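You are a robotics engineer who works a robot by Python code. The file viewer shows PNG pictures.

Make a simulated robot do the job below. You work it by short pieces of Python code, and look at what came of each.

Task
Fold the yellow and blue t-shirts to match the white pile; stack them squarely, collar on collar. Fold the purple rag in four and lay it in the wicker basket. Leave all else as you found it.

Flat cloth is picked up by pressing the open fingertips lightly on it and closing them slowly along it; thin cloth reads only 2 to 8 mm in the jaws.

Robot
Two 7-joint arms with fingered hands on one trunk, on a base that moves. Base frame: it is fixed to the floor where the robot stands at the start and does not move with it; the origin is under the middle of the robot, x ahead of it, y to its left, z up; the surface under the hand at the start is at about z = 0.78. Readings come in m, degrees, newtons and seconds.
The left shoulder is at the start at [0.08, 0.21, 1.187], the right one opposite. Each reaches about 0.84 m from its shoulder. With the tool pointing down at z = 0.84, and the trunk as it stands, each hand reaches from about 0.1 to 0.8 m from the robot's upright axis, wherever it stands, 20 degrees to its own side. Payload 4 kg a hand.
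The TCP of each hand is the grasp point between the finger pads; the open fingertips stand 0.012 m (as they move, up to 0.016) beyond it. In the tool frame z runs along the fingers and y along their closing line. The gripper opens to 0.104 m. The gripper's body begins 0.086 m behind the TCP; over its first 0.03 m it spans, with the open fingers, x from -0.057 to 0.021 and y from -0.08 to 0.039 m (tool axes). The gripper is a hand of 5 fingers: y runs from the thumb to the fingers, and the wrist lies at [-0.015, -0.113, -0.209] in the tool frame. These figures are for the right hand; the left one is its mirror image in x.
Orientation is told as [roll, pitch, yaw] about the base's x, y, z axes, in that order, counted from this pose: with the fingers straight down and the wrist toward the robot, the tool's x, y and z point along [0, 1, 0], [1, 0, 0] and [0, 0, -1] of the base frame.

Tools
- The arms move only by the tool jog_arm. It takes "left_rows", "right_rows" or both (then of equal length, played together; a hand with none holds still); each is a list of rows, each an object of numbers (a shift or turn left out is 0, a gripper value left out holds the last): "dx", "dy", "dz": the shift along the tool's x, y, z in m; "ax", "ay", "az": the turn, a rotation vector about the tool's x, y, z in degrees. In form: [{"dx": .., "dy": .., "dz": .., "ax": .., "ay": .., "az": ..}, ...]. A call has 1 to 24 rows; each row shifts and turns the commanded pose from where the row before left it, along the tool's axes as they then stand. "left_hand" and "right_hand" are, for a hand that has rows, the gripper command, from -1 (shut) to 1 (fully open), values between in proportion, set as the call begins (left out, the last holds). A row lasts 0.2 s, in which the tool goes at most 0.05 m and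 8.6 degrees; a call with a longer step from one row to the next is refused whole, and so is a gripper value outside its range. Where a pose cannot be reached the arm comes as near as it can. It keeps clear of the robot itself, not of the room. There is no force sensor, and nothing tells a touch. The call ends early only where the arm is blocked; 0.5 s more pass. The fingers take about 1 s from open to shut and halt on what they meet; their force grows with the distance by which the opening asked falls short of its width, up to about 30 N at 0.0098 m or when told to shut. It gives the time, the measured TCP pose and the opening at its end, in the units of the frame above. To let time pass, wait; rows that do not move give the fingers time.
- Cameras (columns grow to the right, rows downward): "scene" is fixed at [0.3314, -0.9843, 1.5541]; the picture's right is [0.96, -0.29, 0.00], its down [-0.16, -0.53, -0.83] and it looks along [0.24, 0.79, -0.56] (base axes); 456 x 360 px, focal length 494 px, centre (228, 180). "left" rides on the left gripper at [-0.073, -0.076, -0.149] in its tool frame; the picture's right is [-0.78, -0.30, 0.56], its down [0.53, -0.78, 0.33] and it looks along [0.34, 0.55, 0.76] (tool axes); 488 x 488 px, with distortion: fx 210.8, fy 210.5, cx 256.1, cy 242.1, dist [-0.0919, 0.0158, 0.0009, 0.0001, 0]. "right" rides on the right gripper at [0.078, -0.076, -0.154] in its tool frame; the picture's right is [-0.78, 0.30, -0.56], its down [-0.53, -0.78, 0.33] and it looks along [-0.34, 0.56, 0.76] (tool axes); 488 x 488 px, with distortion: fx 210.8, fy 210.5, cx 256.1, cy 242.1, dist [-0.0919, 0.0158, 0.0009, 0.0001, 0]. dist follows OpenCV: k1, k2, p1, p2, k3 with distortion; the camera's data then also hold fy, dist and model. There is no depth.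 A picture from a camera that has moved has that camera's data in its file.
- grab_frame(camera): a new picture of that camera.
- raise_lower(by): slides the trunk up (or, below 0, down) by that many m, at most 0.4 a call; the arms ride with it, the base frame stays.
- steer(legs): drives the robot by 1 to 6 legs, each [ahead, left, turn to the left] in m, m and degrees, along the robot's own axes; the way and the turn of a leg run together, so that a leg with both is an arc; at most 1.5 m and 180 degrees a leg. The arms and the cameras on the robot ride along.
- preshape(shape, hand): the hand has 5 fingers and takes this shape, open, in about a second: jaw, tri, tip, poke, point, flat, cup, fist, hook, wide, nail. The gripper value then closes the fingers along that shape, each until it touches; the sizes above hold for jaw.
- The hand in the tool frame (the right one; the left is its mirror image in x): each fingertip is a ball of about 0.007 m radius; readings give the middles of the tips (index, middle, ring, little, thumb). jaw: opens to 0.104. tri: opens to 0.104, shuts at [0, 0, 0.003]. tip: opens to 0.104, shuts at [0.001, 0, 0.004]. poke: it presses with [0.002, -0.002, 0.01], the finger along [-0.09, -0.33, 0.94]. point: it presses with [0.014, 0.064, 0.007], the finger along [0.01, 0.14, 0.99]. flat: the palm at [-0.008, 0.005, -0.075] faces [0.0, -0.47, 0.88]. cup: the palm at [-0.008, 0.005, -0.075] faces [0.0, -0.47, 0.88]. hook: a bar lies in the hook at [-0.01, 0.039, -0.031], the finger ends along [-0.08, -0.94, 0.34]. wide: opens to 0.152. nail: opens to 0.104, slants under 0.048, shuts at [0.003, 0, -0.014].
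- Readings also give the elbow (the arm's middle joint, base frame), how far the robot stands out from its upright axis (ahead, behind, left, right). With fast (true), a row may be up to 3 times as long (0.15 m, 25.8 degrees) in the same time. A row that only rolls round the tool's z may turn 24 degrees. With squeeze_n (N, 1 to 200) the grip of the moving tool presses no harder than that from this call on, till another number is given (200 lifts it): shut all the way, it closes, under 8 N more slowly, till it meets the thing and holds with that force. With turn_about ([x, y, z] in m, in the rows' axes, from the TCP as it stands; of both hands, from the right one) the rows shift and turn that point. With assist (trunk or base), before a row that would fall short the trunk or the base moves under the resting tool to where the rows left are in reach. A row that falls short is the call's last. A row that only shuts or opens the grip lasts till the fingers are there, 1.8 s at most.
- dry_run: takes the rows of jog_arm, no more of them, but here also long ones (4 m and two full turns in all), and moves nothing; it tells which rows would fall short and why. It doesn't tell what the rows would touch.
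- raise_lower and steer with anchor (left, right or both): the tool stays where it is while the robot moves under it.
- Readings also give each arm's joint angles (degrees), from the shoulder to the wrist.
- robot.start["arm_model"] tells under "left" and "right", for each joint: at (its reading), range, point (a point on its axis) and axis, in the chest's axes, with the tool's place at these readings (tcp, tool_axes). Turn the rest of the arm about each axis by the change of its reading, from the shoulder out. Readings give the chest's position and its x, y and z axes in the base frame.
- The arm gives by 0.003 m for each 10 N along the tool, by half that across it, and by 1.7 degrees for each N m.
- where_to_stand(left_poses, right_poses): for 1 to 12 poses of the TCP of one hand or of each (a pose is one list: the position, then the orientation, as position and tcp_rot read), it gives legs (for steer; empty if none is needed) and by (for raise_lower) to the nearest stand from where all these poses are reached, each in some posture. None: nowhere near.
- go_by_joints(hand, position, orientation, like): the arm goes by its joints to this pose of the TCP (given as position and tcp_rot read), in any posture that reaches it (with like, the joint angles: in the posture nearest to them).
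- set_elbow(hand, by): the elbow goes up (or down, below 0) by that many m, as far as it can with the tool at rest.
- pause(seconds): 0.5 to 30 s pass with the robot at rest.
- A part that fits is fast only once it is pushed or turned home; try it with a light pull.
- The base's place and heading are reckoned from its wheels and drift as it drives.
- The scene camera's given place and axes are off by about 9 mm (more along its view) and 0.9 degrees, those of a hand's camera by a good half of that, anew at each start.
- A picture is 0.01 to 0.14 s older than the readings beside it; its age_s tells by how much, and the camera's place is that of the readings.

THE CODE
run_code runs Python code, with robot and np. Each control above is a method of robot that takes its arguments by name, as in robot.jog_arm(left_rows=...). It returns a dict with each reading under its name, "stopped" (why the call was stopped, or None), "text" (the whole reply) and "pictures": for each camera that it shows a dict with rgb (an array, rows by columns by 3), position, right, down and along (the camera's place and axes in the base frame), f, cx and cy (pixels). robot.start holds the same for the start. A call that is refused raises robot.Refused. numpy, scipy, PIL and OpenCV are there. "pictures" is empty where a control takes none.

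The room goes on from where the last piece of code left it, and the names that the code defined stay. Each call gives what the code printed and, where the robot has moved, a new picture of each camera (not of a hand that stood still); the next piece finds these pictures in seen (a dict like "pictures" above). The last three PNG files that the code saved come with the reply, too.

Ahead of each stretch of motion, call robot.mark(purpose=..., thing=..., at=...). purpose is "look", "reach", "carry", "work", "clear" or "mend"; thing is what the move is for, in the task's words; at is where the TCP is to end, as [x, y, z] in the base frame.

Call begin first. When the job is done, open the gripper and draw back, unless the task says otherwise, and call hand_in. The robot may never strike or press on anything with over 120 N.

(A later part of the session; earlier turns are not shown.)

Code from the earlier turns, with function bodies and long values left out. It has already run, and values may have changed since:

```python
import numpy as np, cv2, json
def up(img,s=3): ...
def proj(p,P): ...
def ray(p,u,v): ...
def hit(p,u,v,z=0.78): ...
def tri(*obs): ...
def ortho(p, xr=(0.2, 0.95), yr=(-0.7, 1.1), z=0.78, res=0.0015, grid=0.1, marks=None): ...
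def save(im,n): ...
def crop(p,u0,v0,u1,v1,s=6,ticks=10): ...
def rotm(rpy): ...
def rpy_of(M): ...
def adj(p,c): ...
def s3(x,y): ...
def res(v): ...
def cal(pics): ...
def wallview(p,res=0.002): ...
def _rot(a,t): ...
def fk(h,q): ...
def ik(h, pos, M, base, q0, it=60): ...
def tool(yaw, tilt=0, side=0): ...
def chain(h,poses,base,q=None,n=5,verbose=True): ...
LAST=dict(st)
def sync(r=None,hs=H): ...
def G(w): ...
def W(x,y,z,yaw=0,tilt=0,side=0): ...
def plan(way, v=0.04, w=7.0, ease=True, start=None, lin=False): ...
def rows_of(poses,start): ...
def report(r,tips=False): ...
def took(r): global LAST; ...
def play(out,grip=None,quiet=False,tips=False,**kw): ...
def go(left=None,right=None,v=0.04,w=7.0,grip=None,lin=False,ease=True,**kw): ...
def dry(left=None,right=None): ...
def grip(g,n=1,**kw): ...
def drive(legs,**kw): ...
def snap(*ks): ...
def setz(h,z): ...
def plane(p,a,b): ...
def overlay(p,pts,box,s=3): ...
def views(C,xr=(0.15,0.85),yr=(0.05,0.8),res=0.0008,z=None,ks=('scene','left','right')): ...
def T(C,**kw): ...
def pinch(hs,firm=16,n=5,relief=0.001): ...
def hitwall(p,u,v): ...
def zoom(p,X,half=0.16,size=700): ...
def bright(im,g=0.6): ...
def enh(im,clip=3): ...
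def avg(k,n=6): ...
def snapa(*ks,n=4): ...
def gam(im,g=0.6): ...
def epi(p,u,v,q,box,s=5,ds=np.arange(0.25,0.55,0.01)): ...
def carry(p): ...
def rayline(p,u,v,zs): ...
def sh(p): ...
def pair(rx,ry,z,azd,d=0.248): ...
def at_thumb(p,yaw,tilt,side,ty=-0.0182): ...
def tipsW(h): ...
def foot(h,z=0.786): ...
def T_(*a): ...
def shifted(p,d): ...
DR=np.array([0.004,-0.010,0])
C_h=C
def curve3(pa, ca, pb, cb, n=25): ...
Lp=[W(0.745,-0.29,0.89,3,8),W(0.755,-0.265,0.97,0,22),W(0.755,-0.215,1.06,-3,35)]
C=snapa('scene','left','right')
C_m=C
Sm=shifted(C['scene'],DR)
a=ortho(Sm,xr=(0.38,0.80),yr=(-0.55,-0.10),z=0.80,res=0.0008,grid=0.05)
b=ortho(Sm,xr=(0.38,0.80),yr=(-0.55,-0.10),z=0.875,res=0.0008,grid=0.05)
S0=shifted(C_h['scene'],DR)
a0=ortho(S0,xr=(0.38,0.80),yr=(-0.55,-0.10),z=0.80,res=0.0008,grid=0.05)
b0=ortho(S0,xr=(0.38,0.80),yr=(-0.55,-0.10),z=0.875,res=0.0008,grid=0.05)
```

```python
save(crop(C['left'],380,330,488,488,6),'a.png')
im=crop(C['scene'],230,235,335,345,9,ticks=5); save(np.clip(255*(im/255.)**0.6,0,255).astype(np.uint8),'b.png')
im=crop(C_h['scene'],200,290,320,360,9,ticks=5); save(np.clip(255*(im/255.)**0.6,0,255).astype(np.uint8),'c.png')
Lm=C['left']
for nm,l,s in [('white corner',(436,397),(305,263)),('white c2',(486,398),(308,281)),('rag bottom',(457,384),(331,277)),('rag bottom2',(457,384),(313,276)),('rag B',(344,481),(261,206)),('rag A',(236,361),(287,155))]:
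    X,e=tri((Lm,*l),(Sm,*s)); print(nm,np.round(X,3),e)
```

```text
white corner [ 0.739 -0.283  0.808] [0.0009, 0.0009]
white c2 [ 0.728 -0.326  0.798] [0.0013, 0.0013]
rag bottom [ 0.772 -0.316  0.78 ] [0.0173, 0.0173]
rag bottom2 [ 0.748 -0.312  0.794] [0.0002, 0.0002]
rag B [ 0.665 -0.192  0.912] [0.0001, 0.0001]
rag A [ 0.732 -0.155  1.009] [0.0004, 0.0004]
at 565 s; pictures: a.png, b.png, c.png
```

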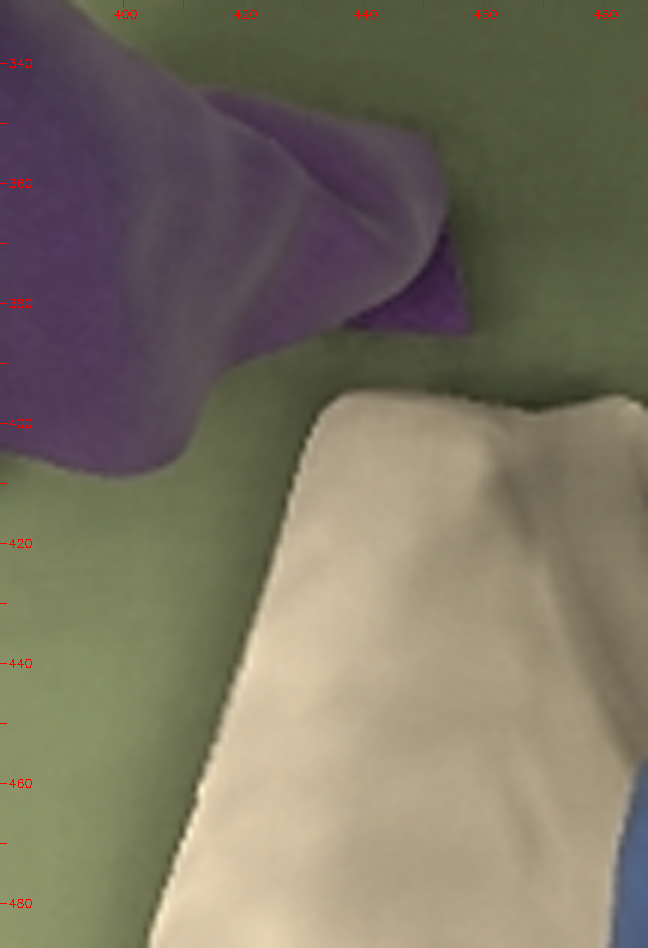

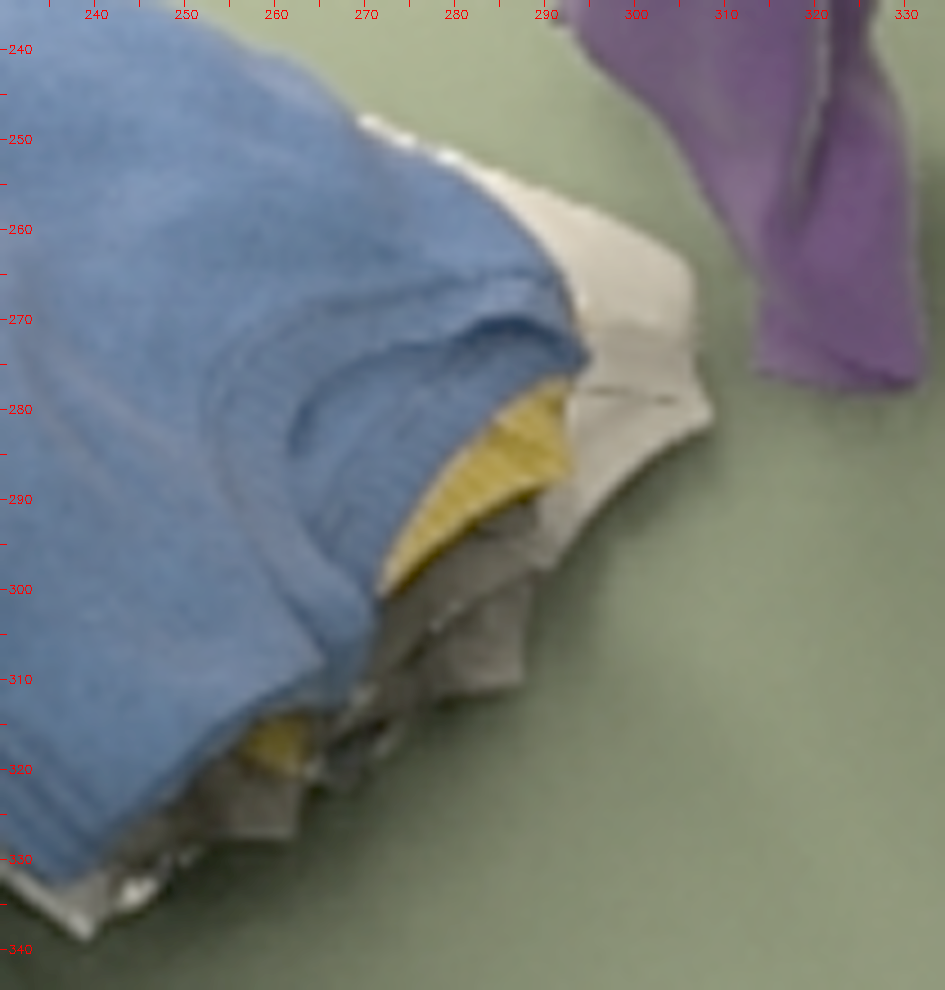

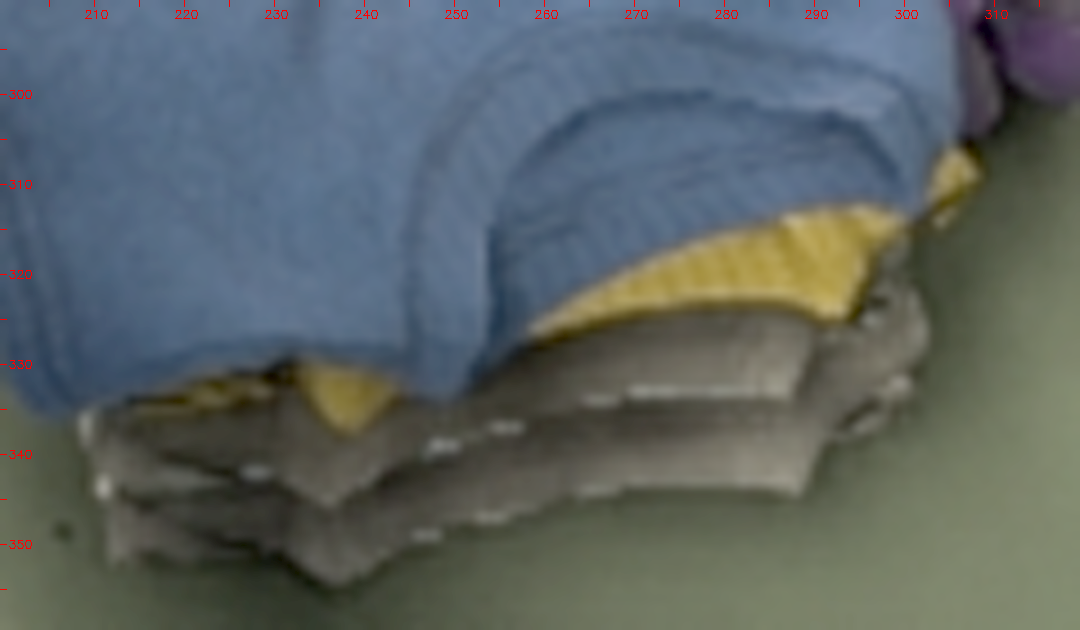

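```python
Lp=[W(0.758,-0.20,1.11,-5,39),W(0.745,-0.14,1.15,-12,40),W(0.70,-0.07,1.15,-25,35)]
dry(Lp,None)
robot.mark(purpose='carry',thing='purple rag',at=[0.70,-0.07,1.15])
go(Lp,None,v=0.025,w=6)
C=snapa('scene','left','right')
C_p=C
save(crop(C['scene'],140,60,360,360,3),'a.png')
save(crop(C['left'],0,0,488,488,2,ticks=20),'b.png')
```

```text
every row is in reach
left fingertips at the last pose, as now bent (base frame): [[0.7, -0.079, 1.148], [0.707, -0.061, 1.148], [0.71, -0.044, 1.149], [0.712, -0.029, 1.161], [0.695, -0.068, 1.142]]
t=568.3 stop=None base=[0.042, -0.3821, 0.4] chest z=1.1878
 l pos=[0.6989, -0.0691, 1.15] rot=[0.0, -35.2, -24.8] open=0.0 err_mm=[-1.1  0.9  0. ] 0.3deg elb=[0.322, -0.019, 1.027] q=[35, 61, -13, 77, 58, -74, -29]
 r pos=[0.3904, -0.339, 1.0104] rot=[-0.1, -17.8, 49.9] open=0.0266 err_mm=[0.4 1.  0.4] 0.3deg elb=[0.324, -0.738, 1.024] q=[32, 58, -79, 133, 36, -76, 38]
at 572 s; pictures: scene, left, a.png, b.png
```

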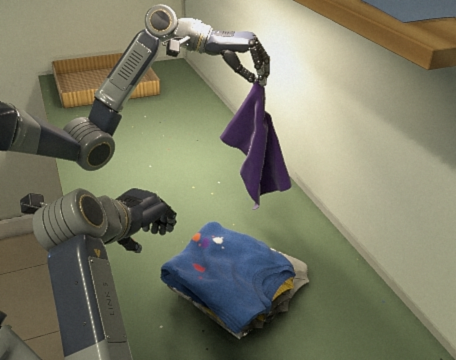

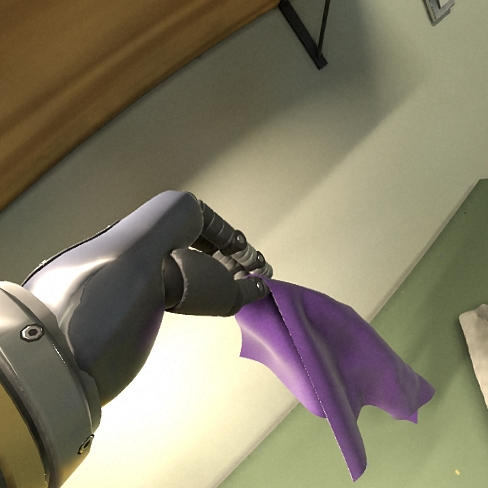

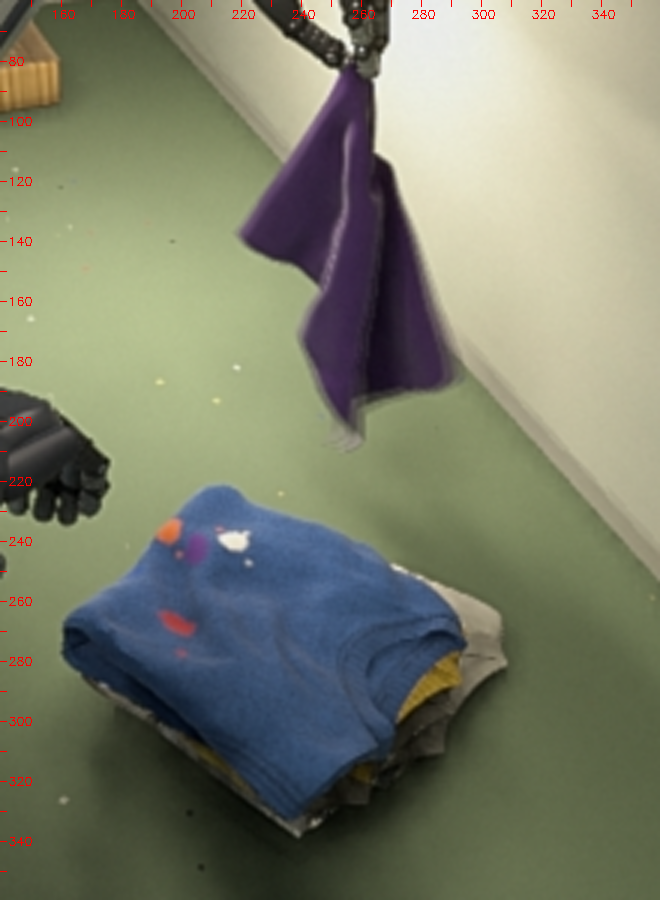

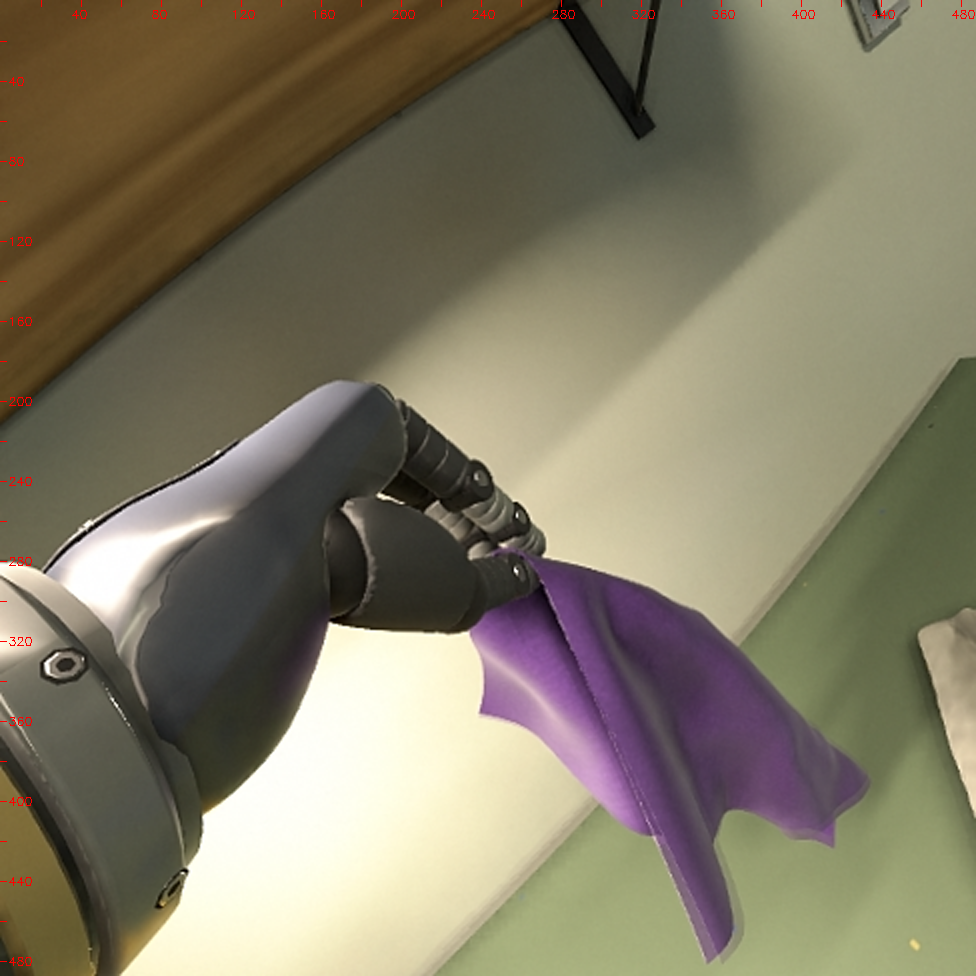

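```python
robot.mark(purpose='carry',thing='purple rag',at=[0.60,0.38,1.15])
drive([[-0.058,0.662,-0.4]])
print(chain('right',[(0.36,0.25,1.02,20,10,30),(0.43,0.27,1.01,-25,0,55),(0.48,0.30,1.01,-55,0,68),(0.53,0.33,1.01,-55,0,68),(0.54,0.24,1.14,-5,25,20)],(-0.02,0.28,0,1.187),LAST['right_joint angles']))
print(chain('left',[(0.62,0.5,1.15,-8,35,0),(0.61,0.38,1.15,18,35,0),(0.54,0.42,1.14,0,25,0)],(-0.02,0.28,0,1.187),LAST['left_joint angles']))
```

```text
t=575.5 stop=None base=[-0.0286, 0.2758, 0.3] chest z=1.1878
 l pos=[0.6345, 0.5885, 1.149] rot=[-0.1, -35.2, -24.8] open=0.0 err_mm=[0. 0. 0.] 0.0deg elb=[0.257, 0.637, 1.027] q=[35, 61, -13, 77, 58, -74, -29]
 r pos=[0.3256, 0.3195, 1.0104] rot=[-0.2, -17.8, 49.9] open=0.0266 err_mm=[0. 0. 0.] 0.0deg elb=[0.258, -0.081, 1.023] q=[32, 58, -79, 134, 36, -76, 38]
r [ 0.36  0.25  1.02 20.   10.   30.  ] err 0.000 [ 55.  45. -72. 132.  53. -75.  45.] elb [ 0.17 -0.11  0.97] wr [0.27 0.09 1.17]
r [  0.43   0.27   1.01 -25.     0.    55.  ] err 0.000 [ 45.  21. -77. 130.   2. -74.  89.] elb [ 0.12 -0.02  0.91] wr [0.25 0.15 1.12]
r [  0.48   0.3    1.01 -55.     0.    68.  ] err 0.000 [  8.  25. -68. 112. -41. -87. 134.] elb [0.18 0.04 0.91] wr [0.25 0.28 1.07]
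r [  0.53   0.33   1.01 -55.     0.    68.  ] err 0.000 [  0.  35. -62. 100. -35. -85. 139.] elb [0.23 0.05 0.94] wr [0.3  0.31 1.07]
r [ 0.54  0.24  1.14 -5.   25.   20.  ] err 0.000 [ 22.  68. -52. 109.  24. -88.  61.] elb [ 0.31 -0.05  1.06] wr [0.35 0.17 1.27]
[ 22.30636291  67.76952531 -51.99411338 109.49006998  24.18845783
 -88.05927125  61.43601854]
l [ 0.62  0.5   1.15 -8.   35.    0.  ] err 0.000 [ 26.  54. -22.  99.  25. -75.   5.] elb [0.27 0.6  1.  ] wr [0.41 0.54 1.26]
l [ 0.61  0.38  1.15 18.   35.    0.  ] err 0.000 [  0.  61. -36.  93. -20. -95.  42.] elb [0.32 0.5  1.03] wr [0.4  0.33 1.26]
l [ 0.54  0.42  1.14  0.   25.    0.  ] err 0.000 [  11.   56.  -25.  111.    6. -102.   22.] elb [0.3  0.54 1.01] wr [0.35 0.44 1.28]
[  10.72666085   56.19197341  -25.18758762  111.1886429     6.46562673
 -102.3535607    21.51557998]
at 576 s; pictures: scene, right, left
```

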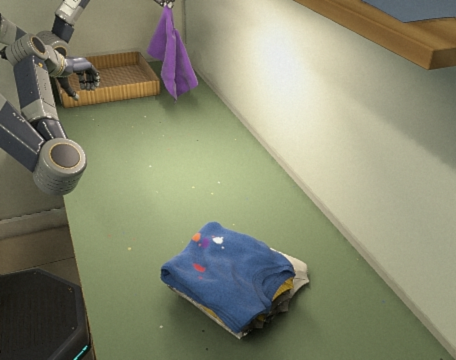

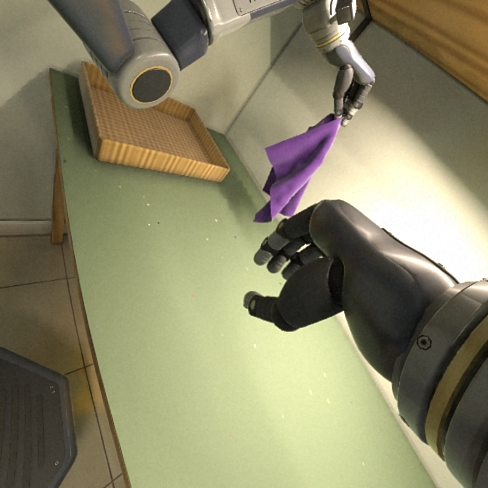

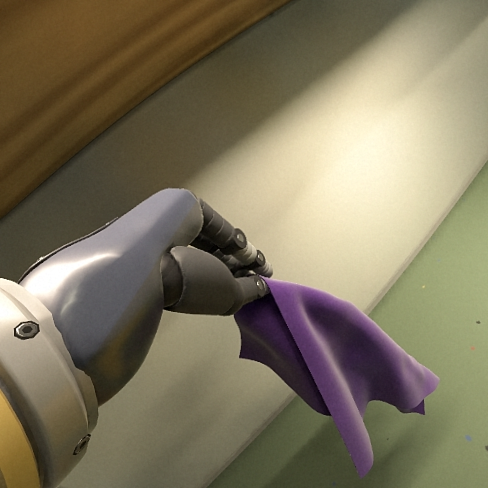

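```python
C=snapa('scene','left','right',n=2)
print([ (j['range']) for j in robot.start['arm_model']['right']['joints']] if 'joints' in robot.start['arm_model']['right'] else robot.start['arm_model']['right'].keys())
save(crop(C['right'],240,100,360,235,7),'a.png'); save(crop(C['left'],220,260,460,488,4),'b.png'); save(crop(C['scene'],135,0,215,110,8),'c.png')
print('B',T(C,l=(360,480),r=(265,148)))
print('notch',T(C,l=(368,402),r=(276,178)))
print('A',T(C,l=(241,358),r=(308,127)))
print('C',T(C,l=(425,415),r=(254,221)))
```

```text
dict_keys(['at', 'range', 'point', 'axis', 'slides', 'tcp', 'tool_axes'])
B (array([0.5562, 0.6306, 0.9971]), [0.0034, 0.0034])
notch (array([0.6129, 0.5884, 0.9563]), [0.0031, 0.0031])
A (array([0.652 , 0.6524, 1.0872]), [0.002, 0.002])
C (array([0.6162, 0.5457, 0.8311]), [0.0042, 0.0042])
at 579 s; pictures: a.png, b.png, c.png
```

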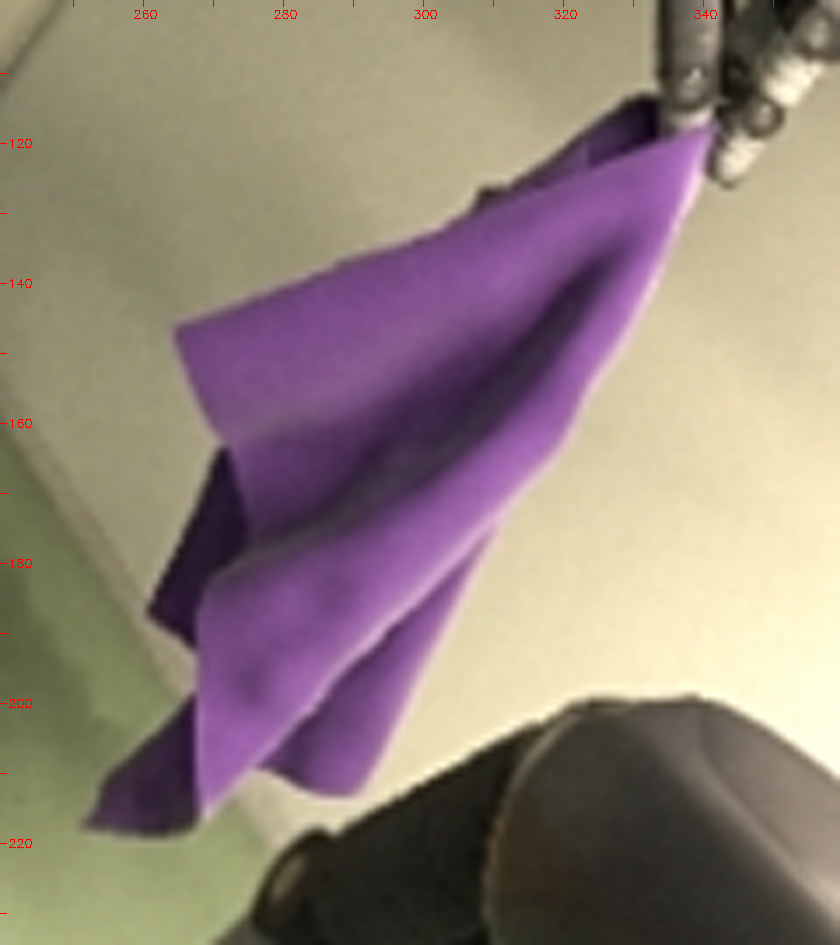

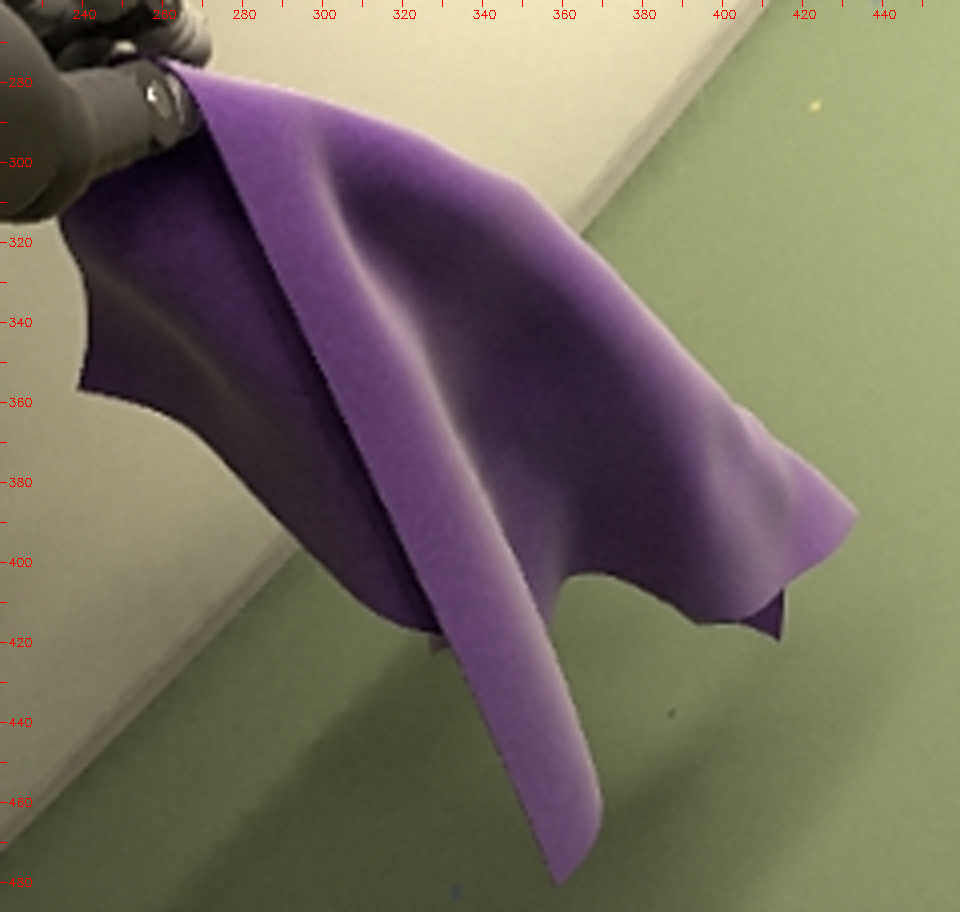

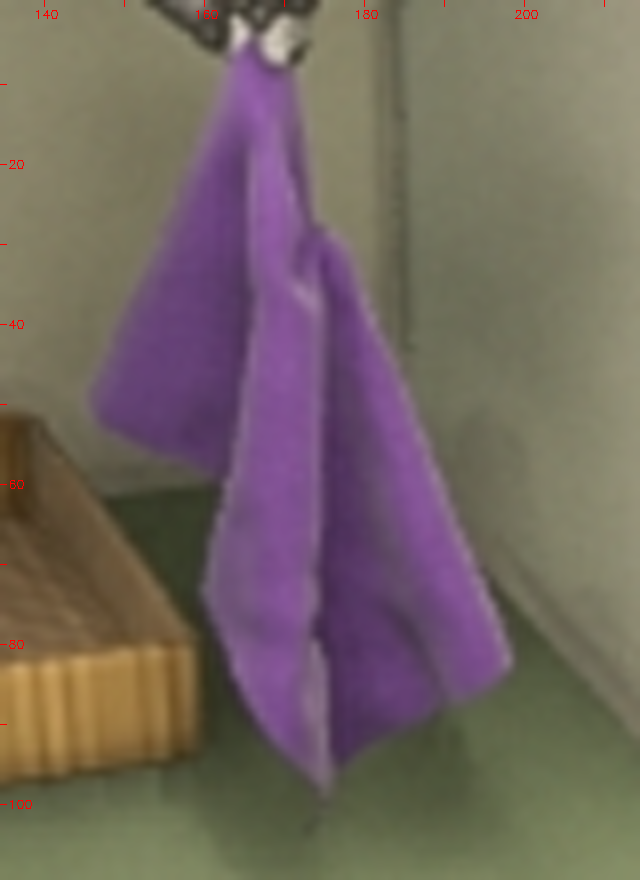

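```python
d=np.array([np.cos(np.radians(-33)),np.sin(np.radians(-33))]); p0=np.array([0.425,0.535])
prof=[(0.0,1.125,22,26),(0.025,1.075,22,22),(0.085,1.0,22,16),(0.16,0.92,18,8),(0.225,0.85,8,0),(0.262,0.808,-5,-6)]
Lp=[W(0.54,0.575,1.15,0,31)]+[W(*(p0+d*s),z,yw,t) for s,z,yw,t in prof]
Rp=[W(0.34,0.24,1.02,42,18),W(0.36,0.13,1.03,32,18)]
print([np.round(p[0],3) for p in Lp])
dry(Lp,None); dry(None,Rp)
```

```text
[array([0.54 , 0.575, 1.15 ]), array([0.425, 0.535, 1.125]), array([0.446, 0.521, 1.075]), array([0.496, 0.489, 1.   ]), array([0.559, 0.448, 0.92 ]), array([0.614, 0.412, 0.85 ]), array([0.645, 0.392, 0.808])]
every row is in reach
left fingertips at the last pose, as now bent (base frame): [[0.647, 0.384, 0.804], [0.648, 0.403, 0.804], [0.646, 0.42, 0.808], [0.652, 0.434, 0.82], [0.637, 0.393, 0.805]]
every row is in reach
right fingertips at the last pose, as now bent (base frame): [[0.374, 0.145, 1.032], [0.383, 0.13, 1.032], [0.39, 0.116, 1.036], [0.398, 0.102, 1.048], [0.344, 0.119, 1.02]]
at 579 s; pictures: scene
```

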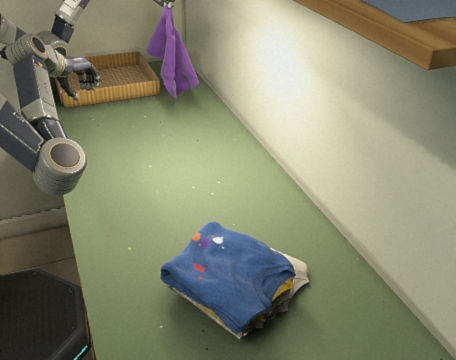

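```python
robot.mark(purpose='carry',thing='purple rag',at=[0.645,0.392,0.808])
go(Lp[:2],Rp,v=0.022,w=5,quiet=True)
go(Lp[2:],None,v=0.022,w=5)
C=snapa('scene','left','right')
save(crop(C['scene'],70,40,230,170,6),'a.png')
save(crop(C['left'],0,0,488,488,2,ticks=20),'b.png')
save(crop(C['right'],0,0,488,488,2,ticks=20),'c.png')
```

```text
t=587.9 stop=None base=[-0.0307, 0.2776, 0.4] chest z=1.188
 l pos=[0.6448, 0.3917, 0.8082] rot=[0.3, 6.0, -5.0] open=0.0 err_mm=[ 0.1 -0.6  0.2] 0.3deg elb=[0.302, 0.578, 1.048] q=[16, 63, -72, 49, 43, -57, 30]
 r pos=[0.3591, 0.1285, 1.0297] rot=[0.2, -18.1, 32.2] open=0.0266 err_mm=[-0.9 -1.5 -0.3] 0.3deg elb=[0.085, -0.174, 1.011] q=[79, 55, -72, 140, 61, -74, 16]
at 588 s; pictures: scene, right, left, a.png, b.png, c.png
```

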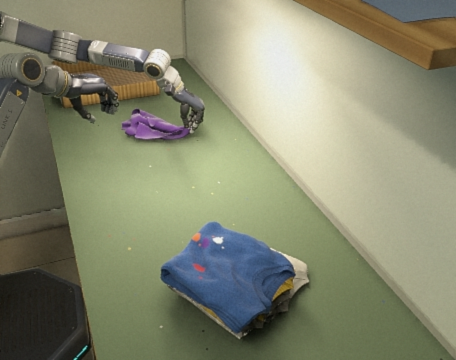

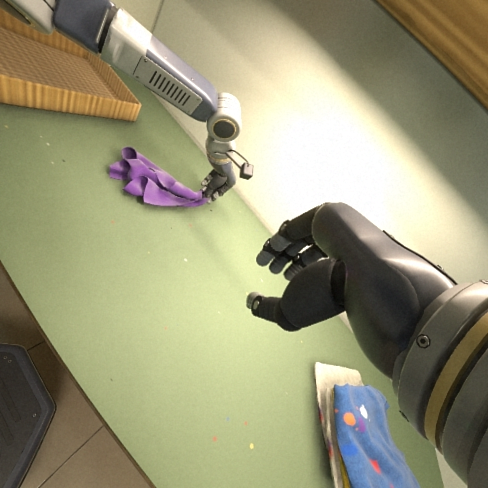

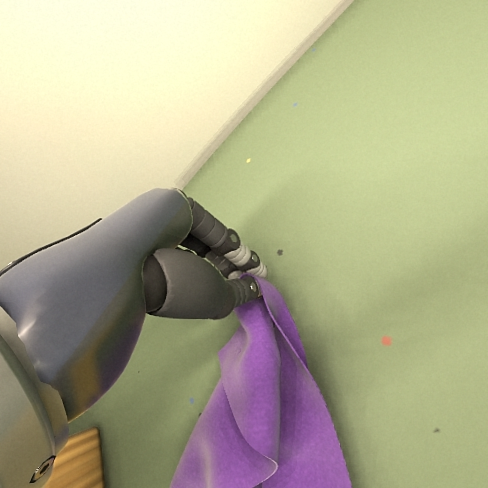

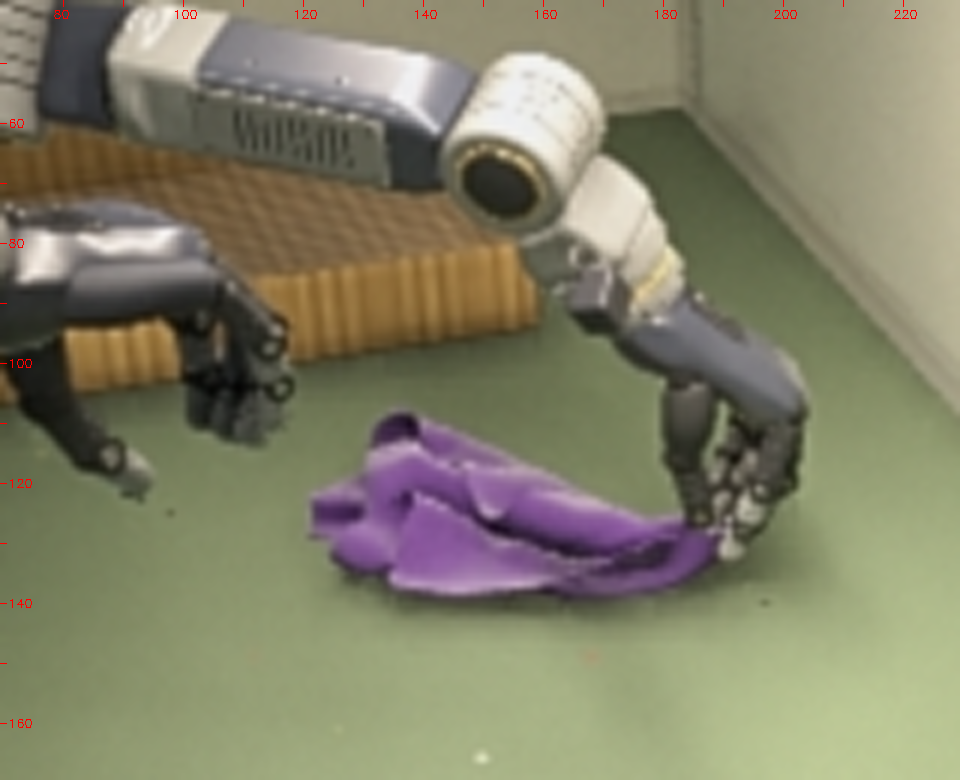

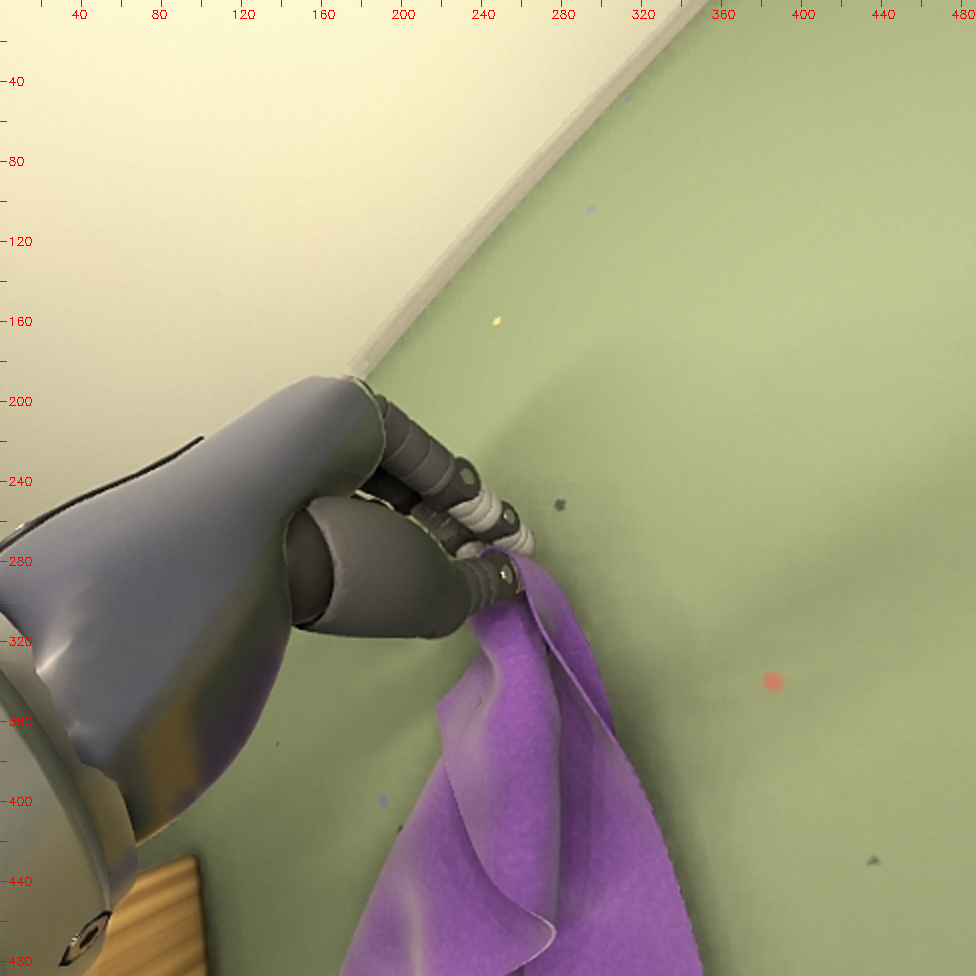

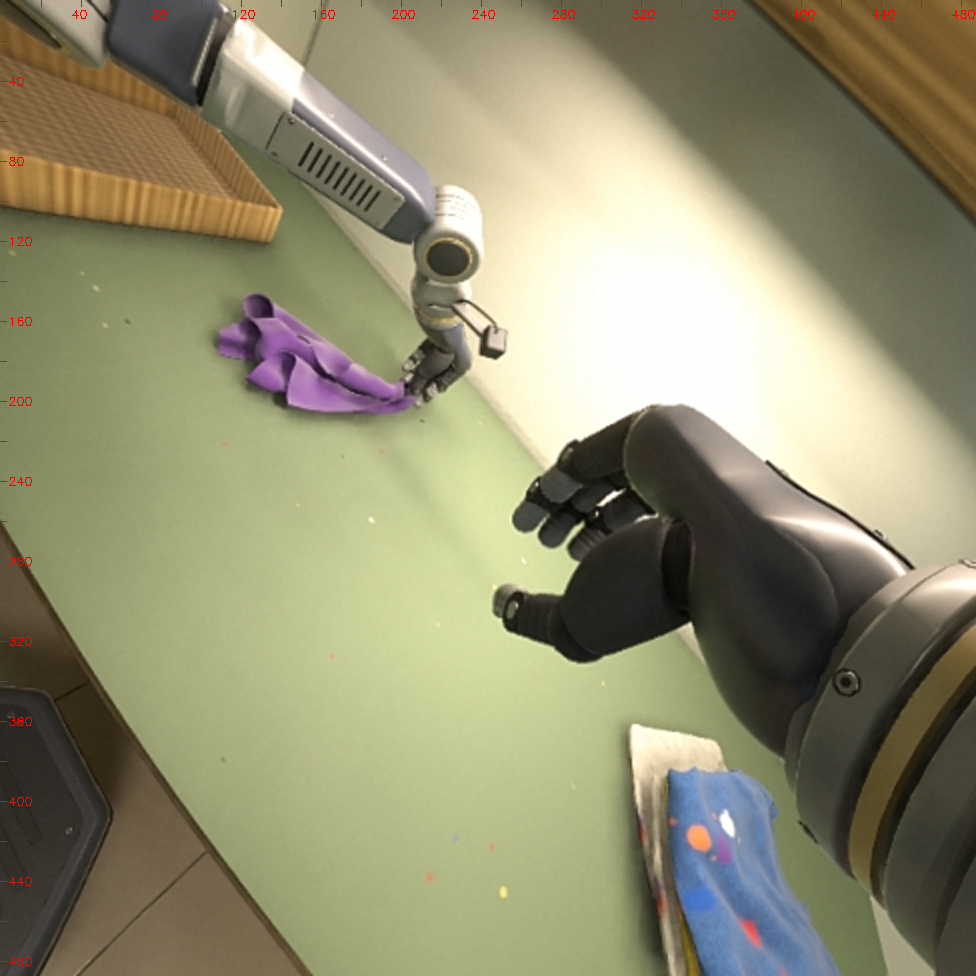

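```python
C_r=C
save(crop(C['right'],295,345,440,488,7),'a.png')
a=ortho(C['right'],xr=(0.40,0.80),yr=(-0.45,-0.08),z=0.797,res=0.0007,grid=0.05)
b=ortho(C['right'],xr=(0.40,0.80),yr=(-0.45,-0.08),z=0.815,res=0.0007,grid=0.05)
save(np.hstack([a,b]),'b.png')
for uv in [(316,362),(358,369),(362,384),(331,488),(326,385),(333,386)]: print(uv,np.round(hit(C['right'],*uv,z=0.797),3))
print('speck',np.round(hit(C['right'],251,445.5,z=0.781),4),np.round(hit(C['scene'],129.5,248,z=0.781),4))
print('white',T(C,s=(218,240),r=(363,412)),'orange',T(C,s=(196,237),r=(349,419)))
```

```text
(316, 362) [ 0.623 -0.13   0.797]
(358, 369) [ 0.757 -0.275  0.797]
(362, 384) [ 0.726 -0.301  0.797]
(331, 488) [ 0.443 -0.264  0.797]
(326, 385) [ 0.601 -0.18   0.797]
(333, 386) [ 0.619 -0.201  0.797]
speck [ 0.3806 -0.0896  0.781 ] [ 0.3763 -0.0905  0.781 ]
white (array([ 0.5536, -0.2219,  0.8746]), [0.0011, 0.0011]) orange (array([ 0.5134, -0.1932,  0.8689]), [0.0016, 0.0016])
at 588 s; pictures: a.png, b.png
```

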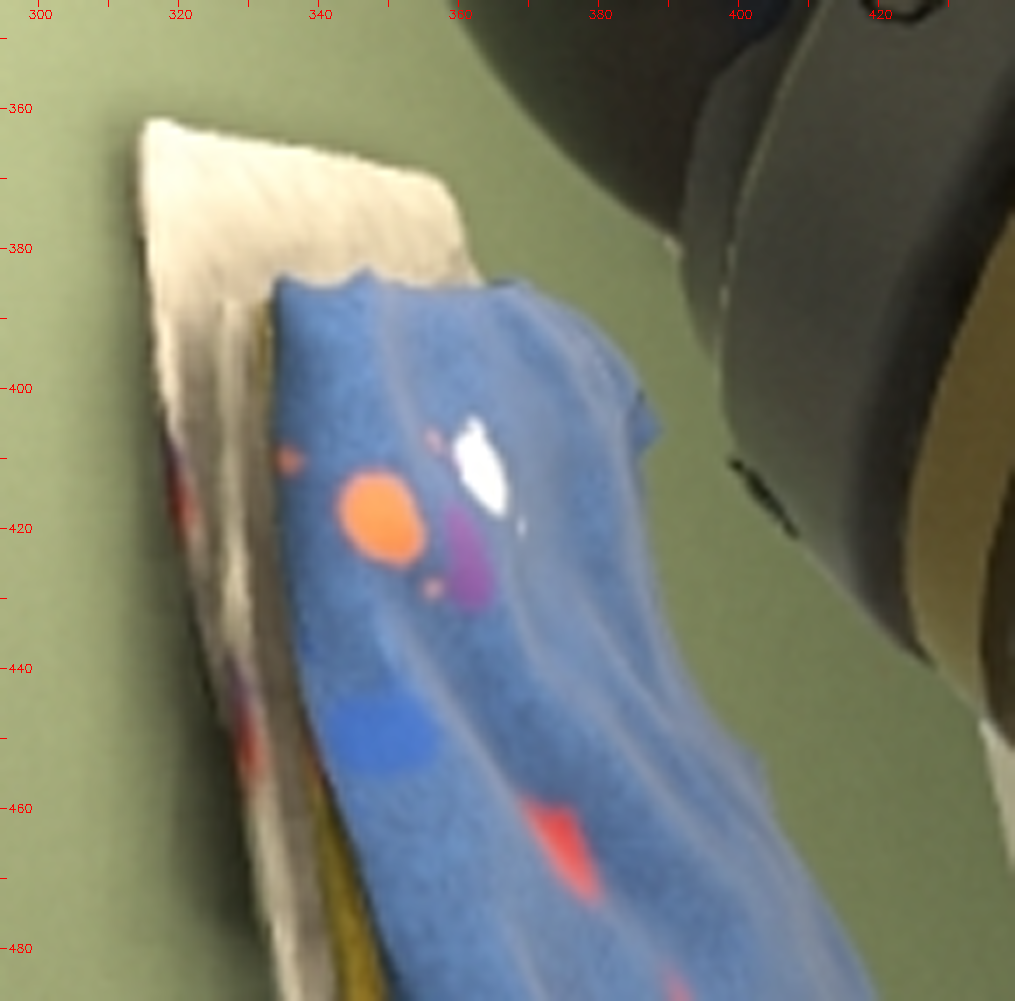

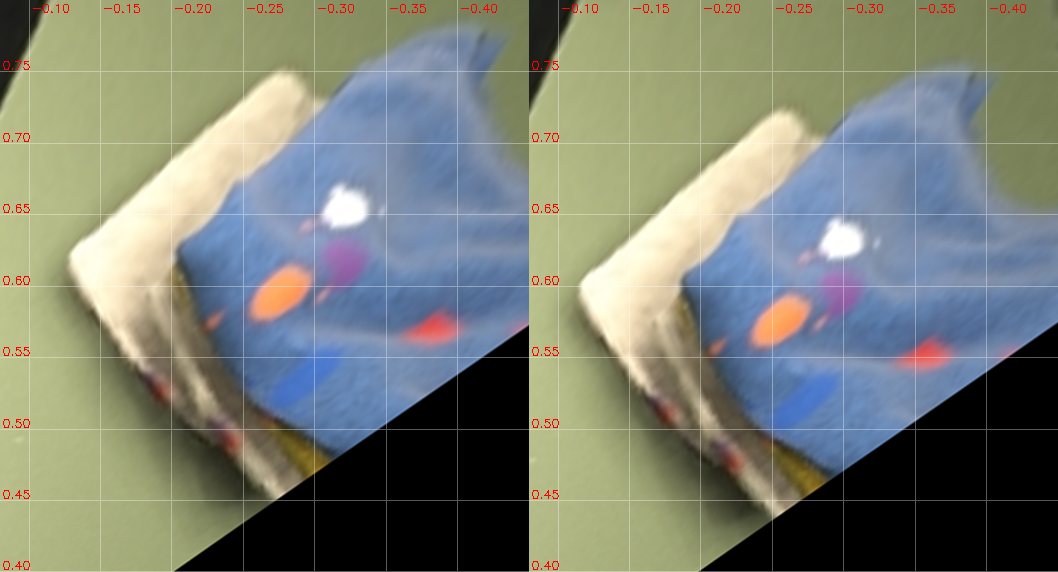

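```python
Sm=shifted(C_m['scene'],DR)
print('near shoulder',tri((Sm,239,338.5),(C_m['right'],263,359.5)))
print('near fold corner',tri((Sm,167,285),(C_m['right'],190,289)))
im=crop(C['scene'],150,255,270,350,9,ticks=5); save(np.clip(255*(im/255.)**0.55,0,255).astype(np.uint8),'a.png')
im=crop(C_m['right'],180,265,290,375,9,ticks=5); save(np.clip(255*(im/255.)**0.55,0,255).astype(np.uint8),'b.png')
p0=robot.start['pictures']['scene']
im=crop(p0,180,235,320,360,7,ticks=10); save(np.clip(255*(im/255.)**0.8,0,255).astype(np.uint8),'c.png')
```

```text
near shoulder (array([ 0.54164866, -0.43172587,  0.80473623]), [0.0005, 0.0005])
near fold corner (array([ 0.43831986, -0.27245231,  0.81592237]), [0.0013, 0.0013])
at 588 s; pictures: a.png, b.png, c.png
```

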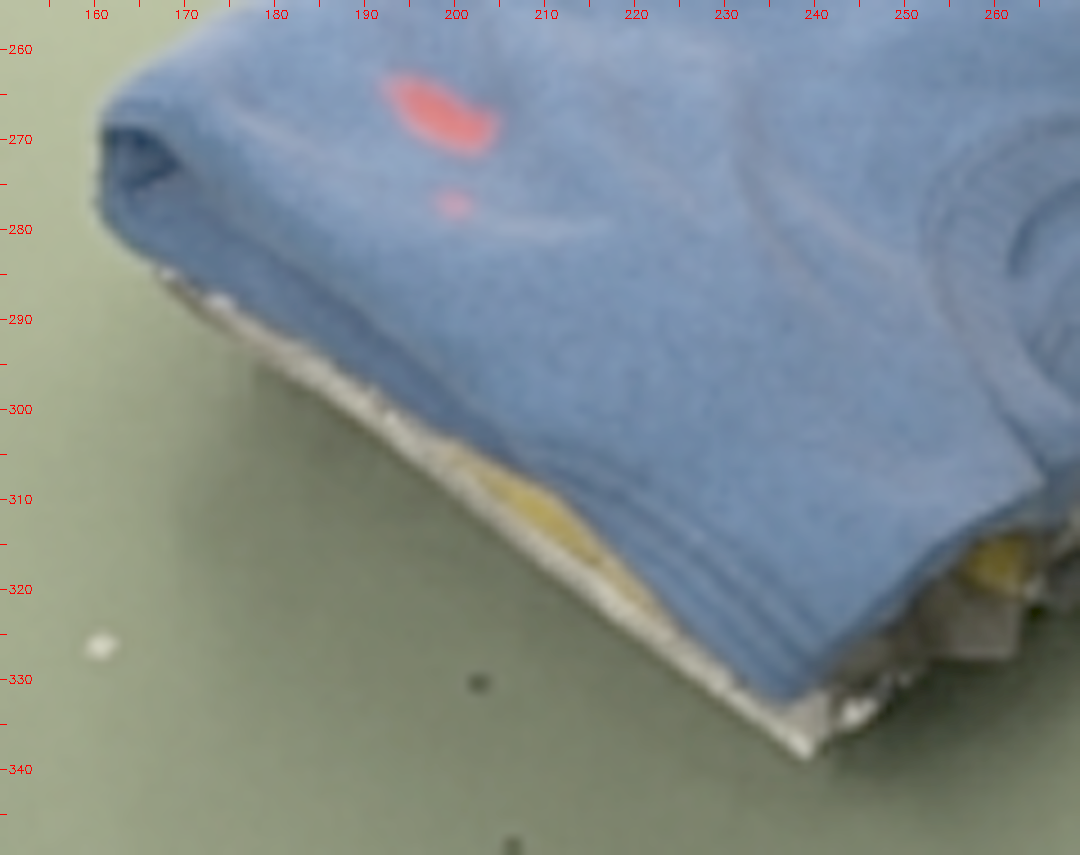

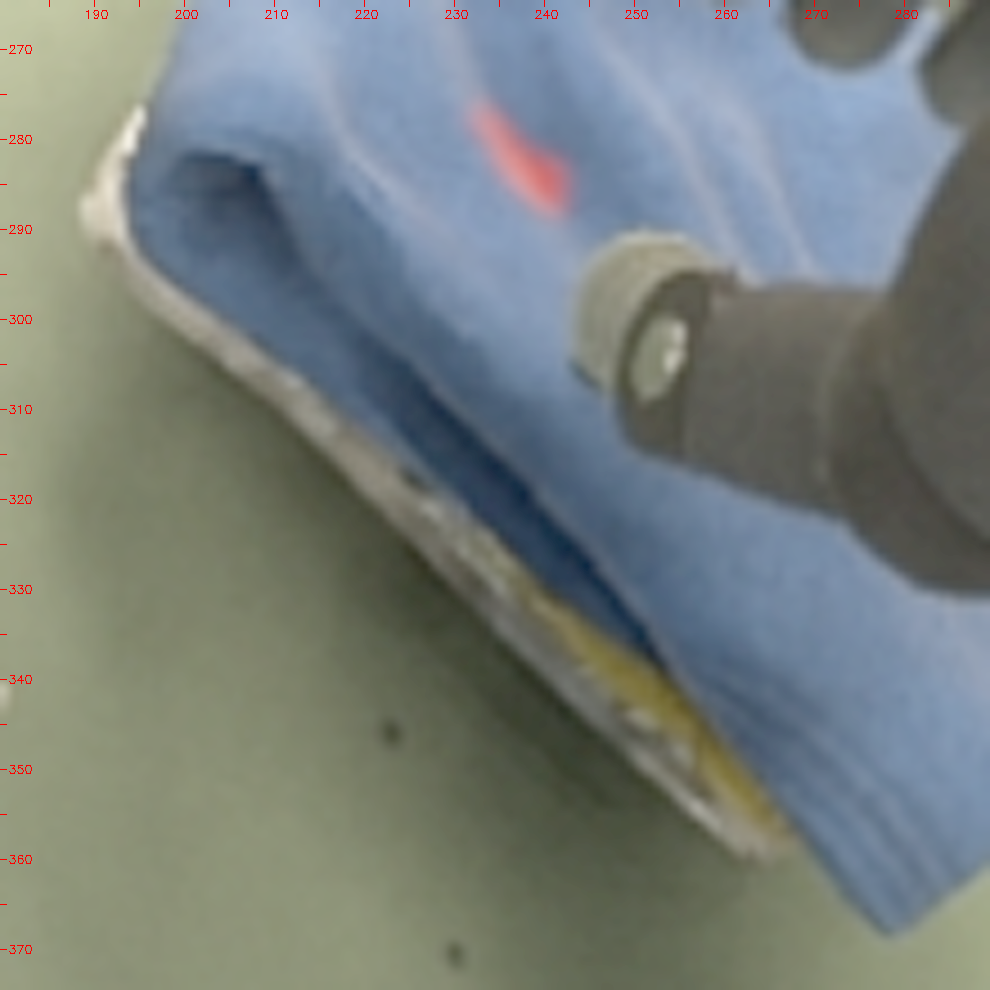

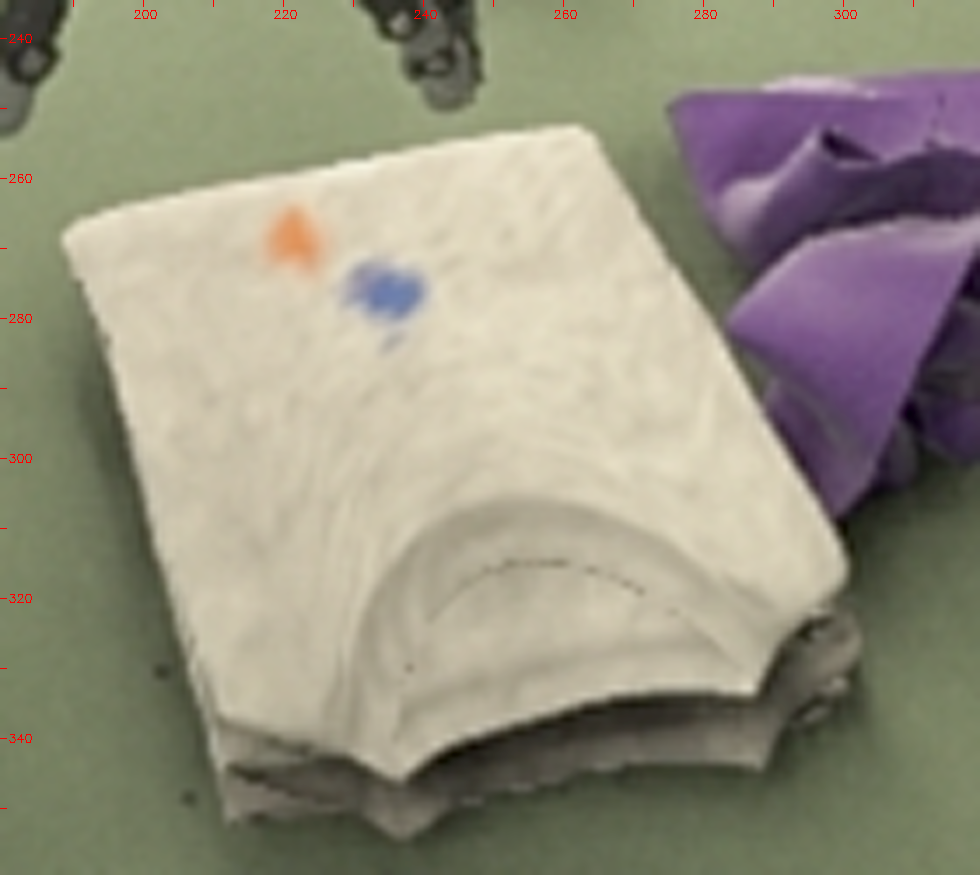

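```python
robot.mark(purpose='clear',thing='purple rag',at=[0.64,0.45,0.94])
grip({'left':0.028},n=3,quiet=True)
Lp=[W(0.660,0.392,0.818,-6,-5),W(0.668,0.40,0.86,-15,0),W(0.655,0.43,0.91,-33,2),W(0.640,0.455,0.94,-47,0)]
Rp=[W(0.358,0.15,1.02,32,22),W(0.355,0.18,1.0,33,27),W(0.352,0.21,0.975,33,32),W(0.35,0.235,0.955,33,35)]
go(Lp,Rp,v=0.022,w=6)
C=snapa('scene','left','right')
C_rag=C
save(crop(C['scene'],70,40,230,170,6),'a.png')
save(crop(C['left'],180,160,488,488,3,ticks=20),'b.png')
save(crop(C['right'],100,100,380,330,4,ticks=20),'c.png')
```

```text
t=592.6 stop=None base=[-0.0307, 0.2776, 0.4] chest z=1.1875
 l pos=[0.6398, 0.4542, 0.9402] rot=[0.3, -0.1, -46.8] open=0.0278 err_mm=[-0.2 -0.8  0.2] 0.4deg elb=[0.291, 0.6421, 1.09] q=[29, 73, -62, 52, 78, -68, -34]
 r pos=[0.3501, 0.2339, 0.9549] rot=[0.2, -35.2, 33.2] open=0.0266 err_mm=[ 0.1 -1.1 -0.1] 0.4deg elb=[0.012, -0.126, 0.9611] q=[99, 38, -136, 138, -4, -39, 30]
at 593 s; pictures: scene, right, left, a.png, b.png, c.png
```

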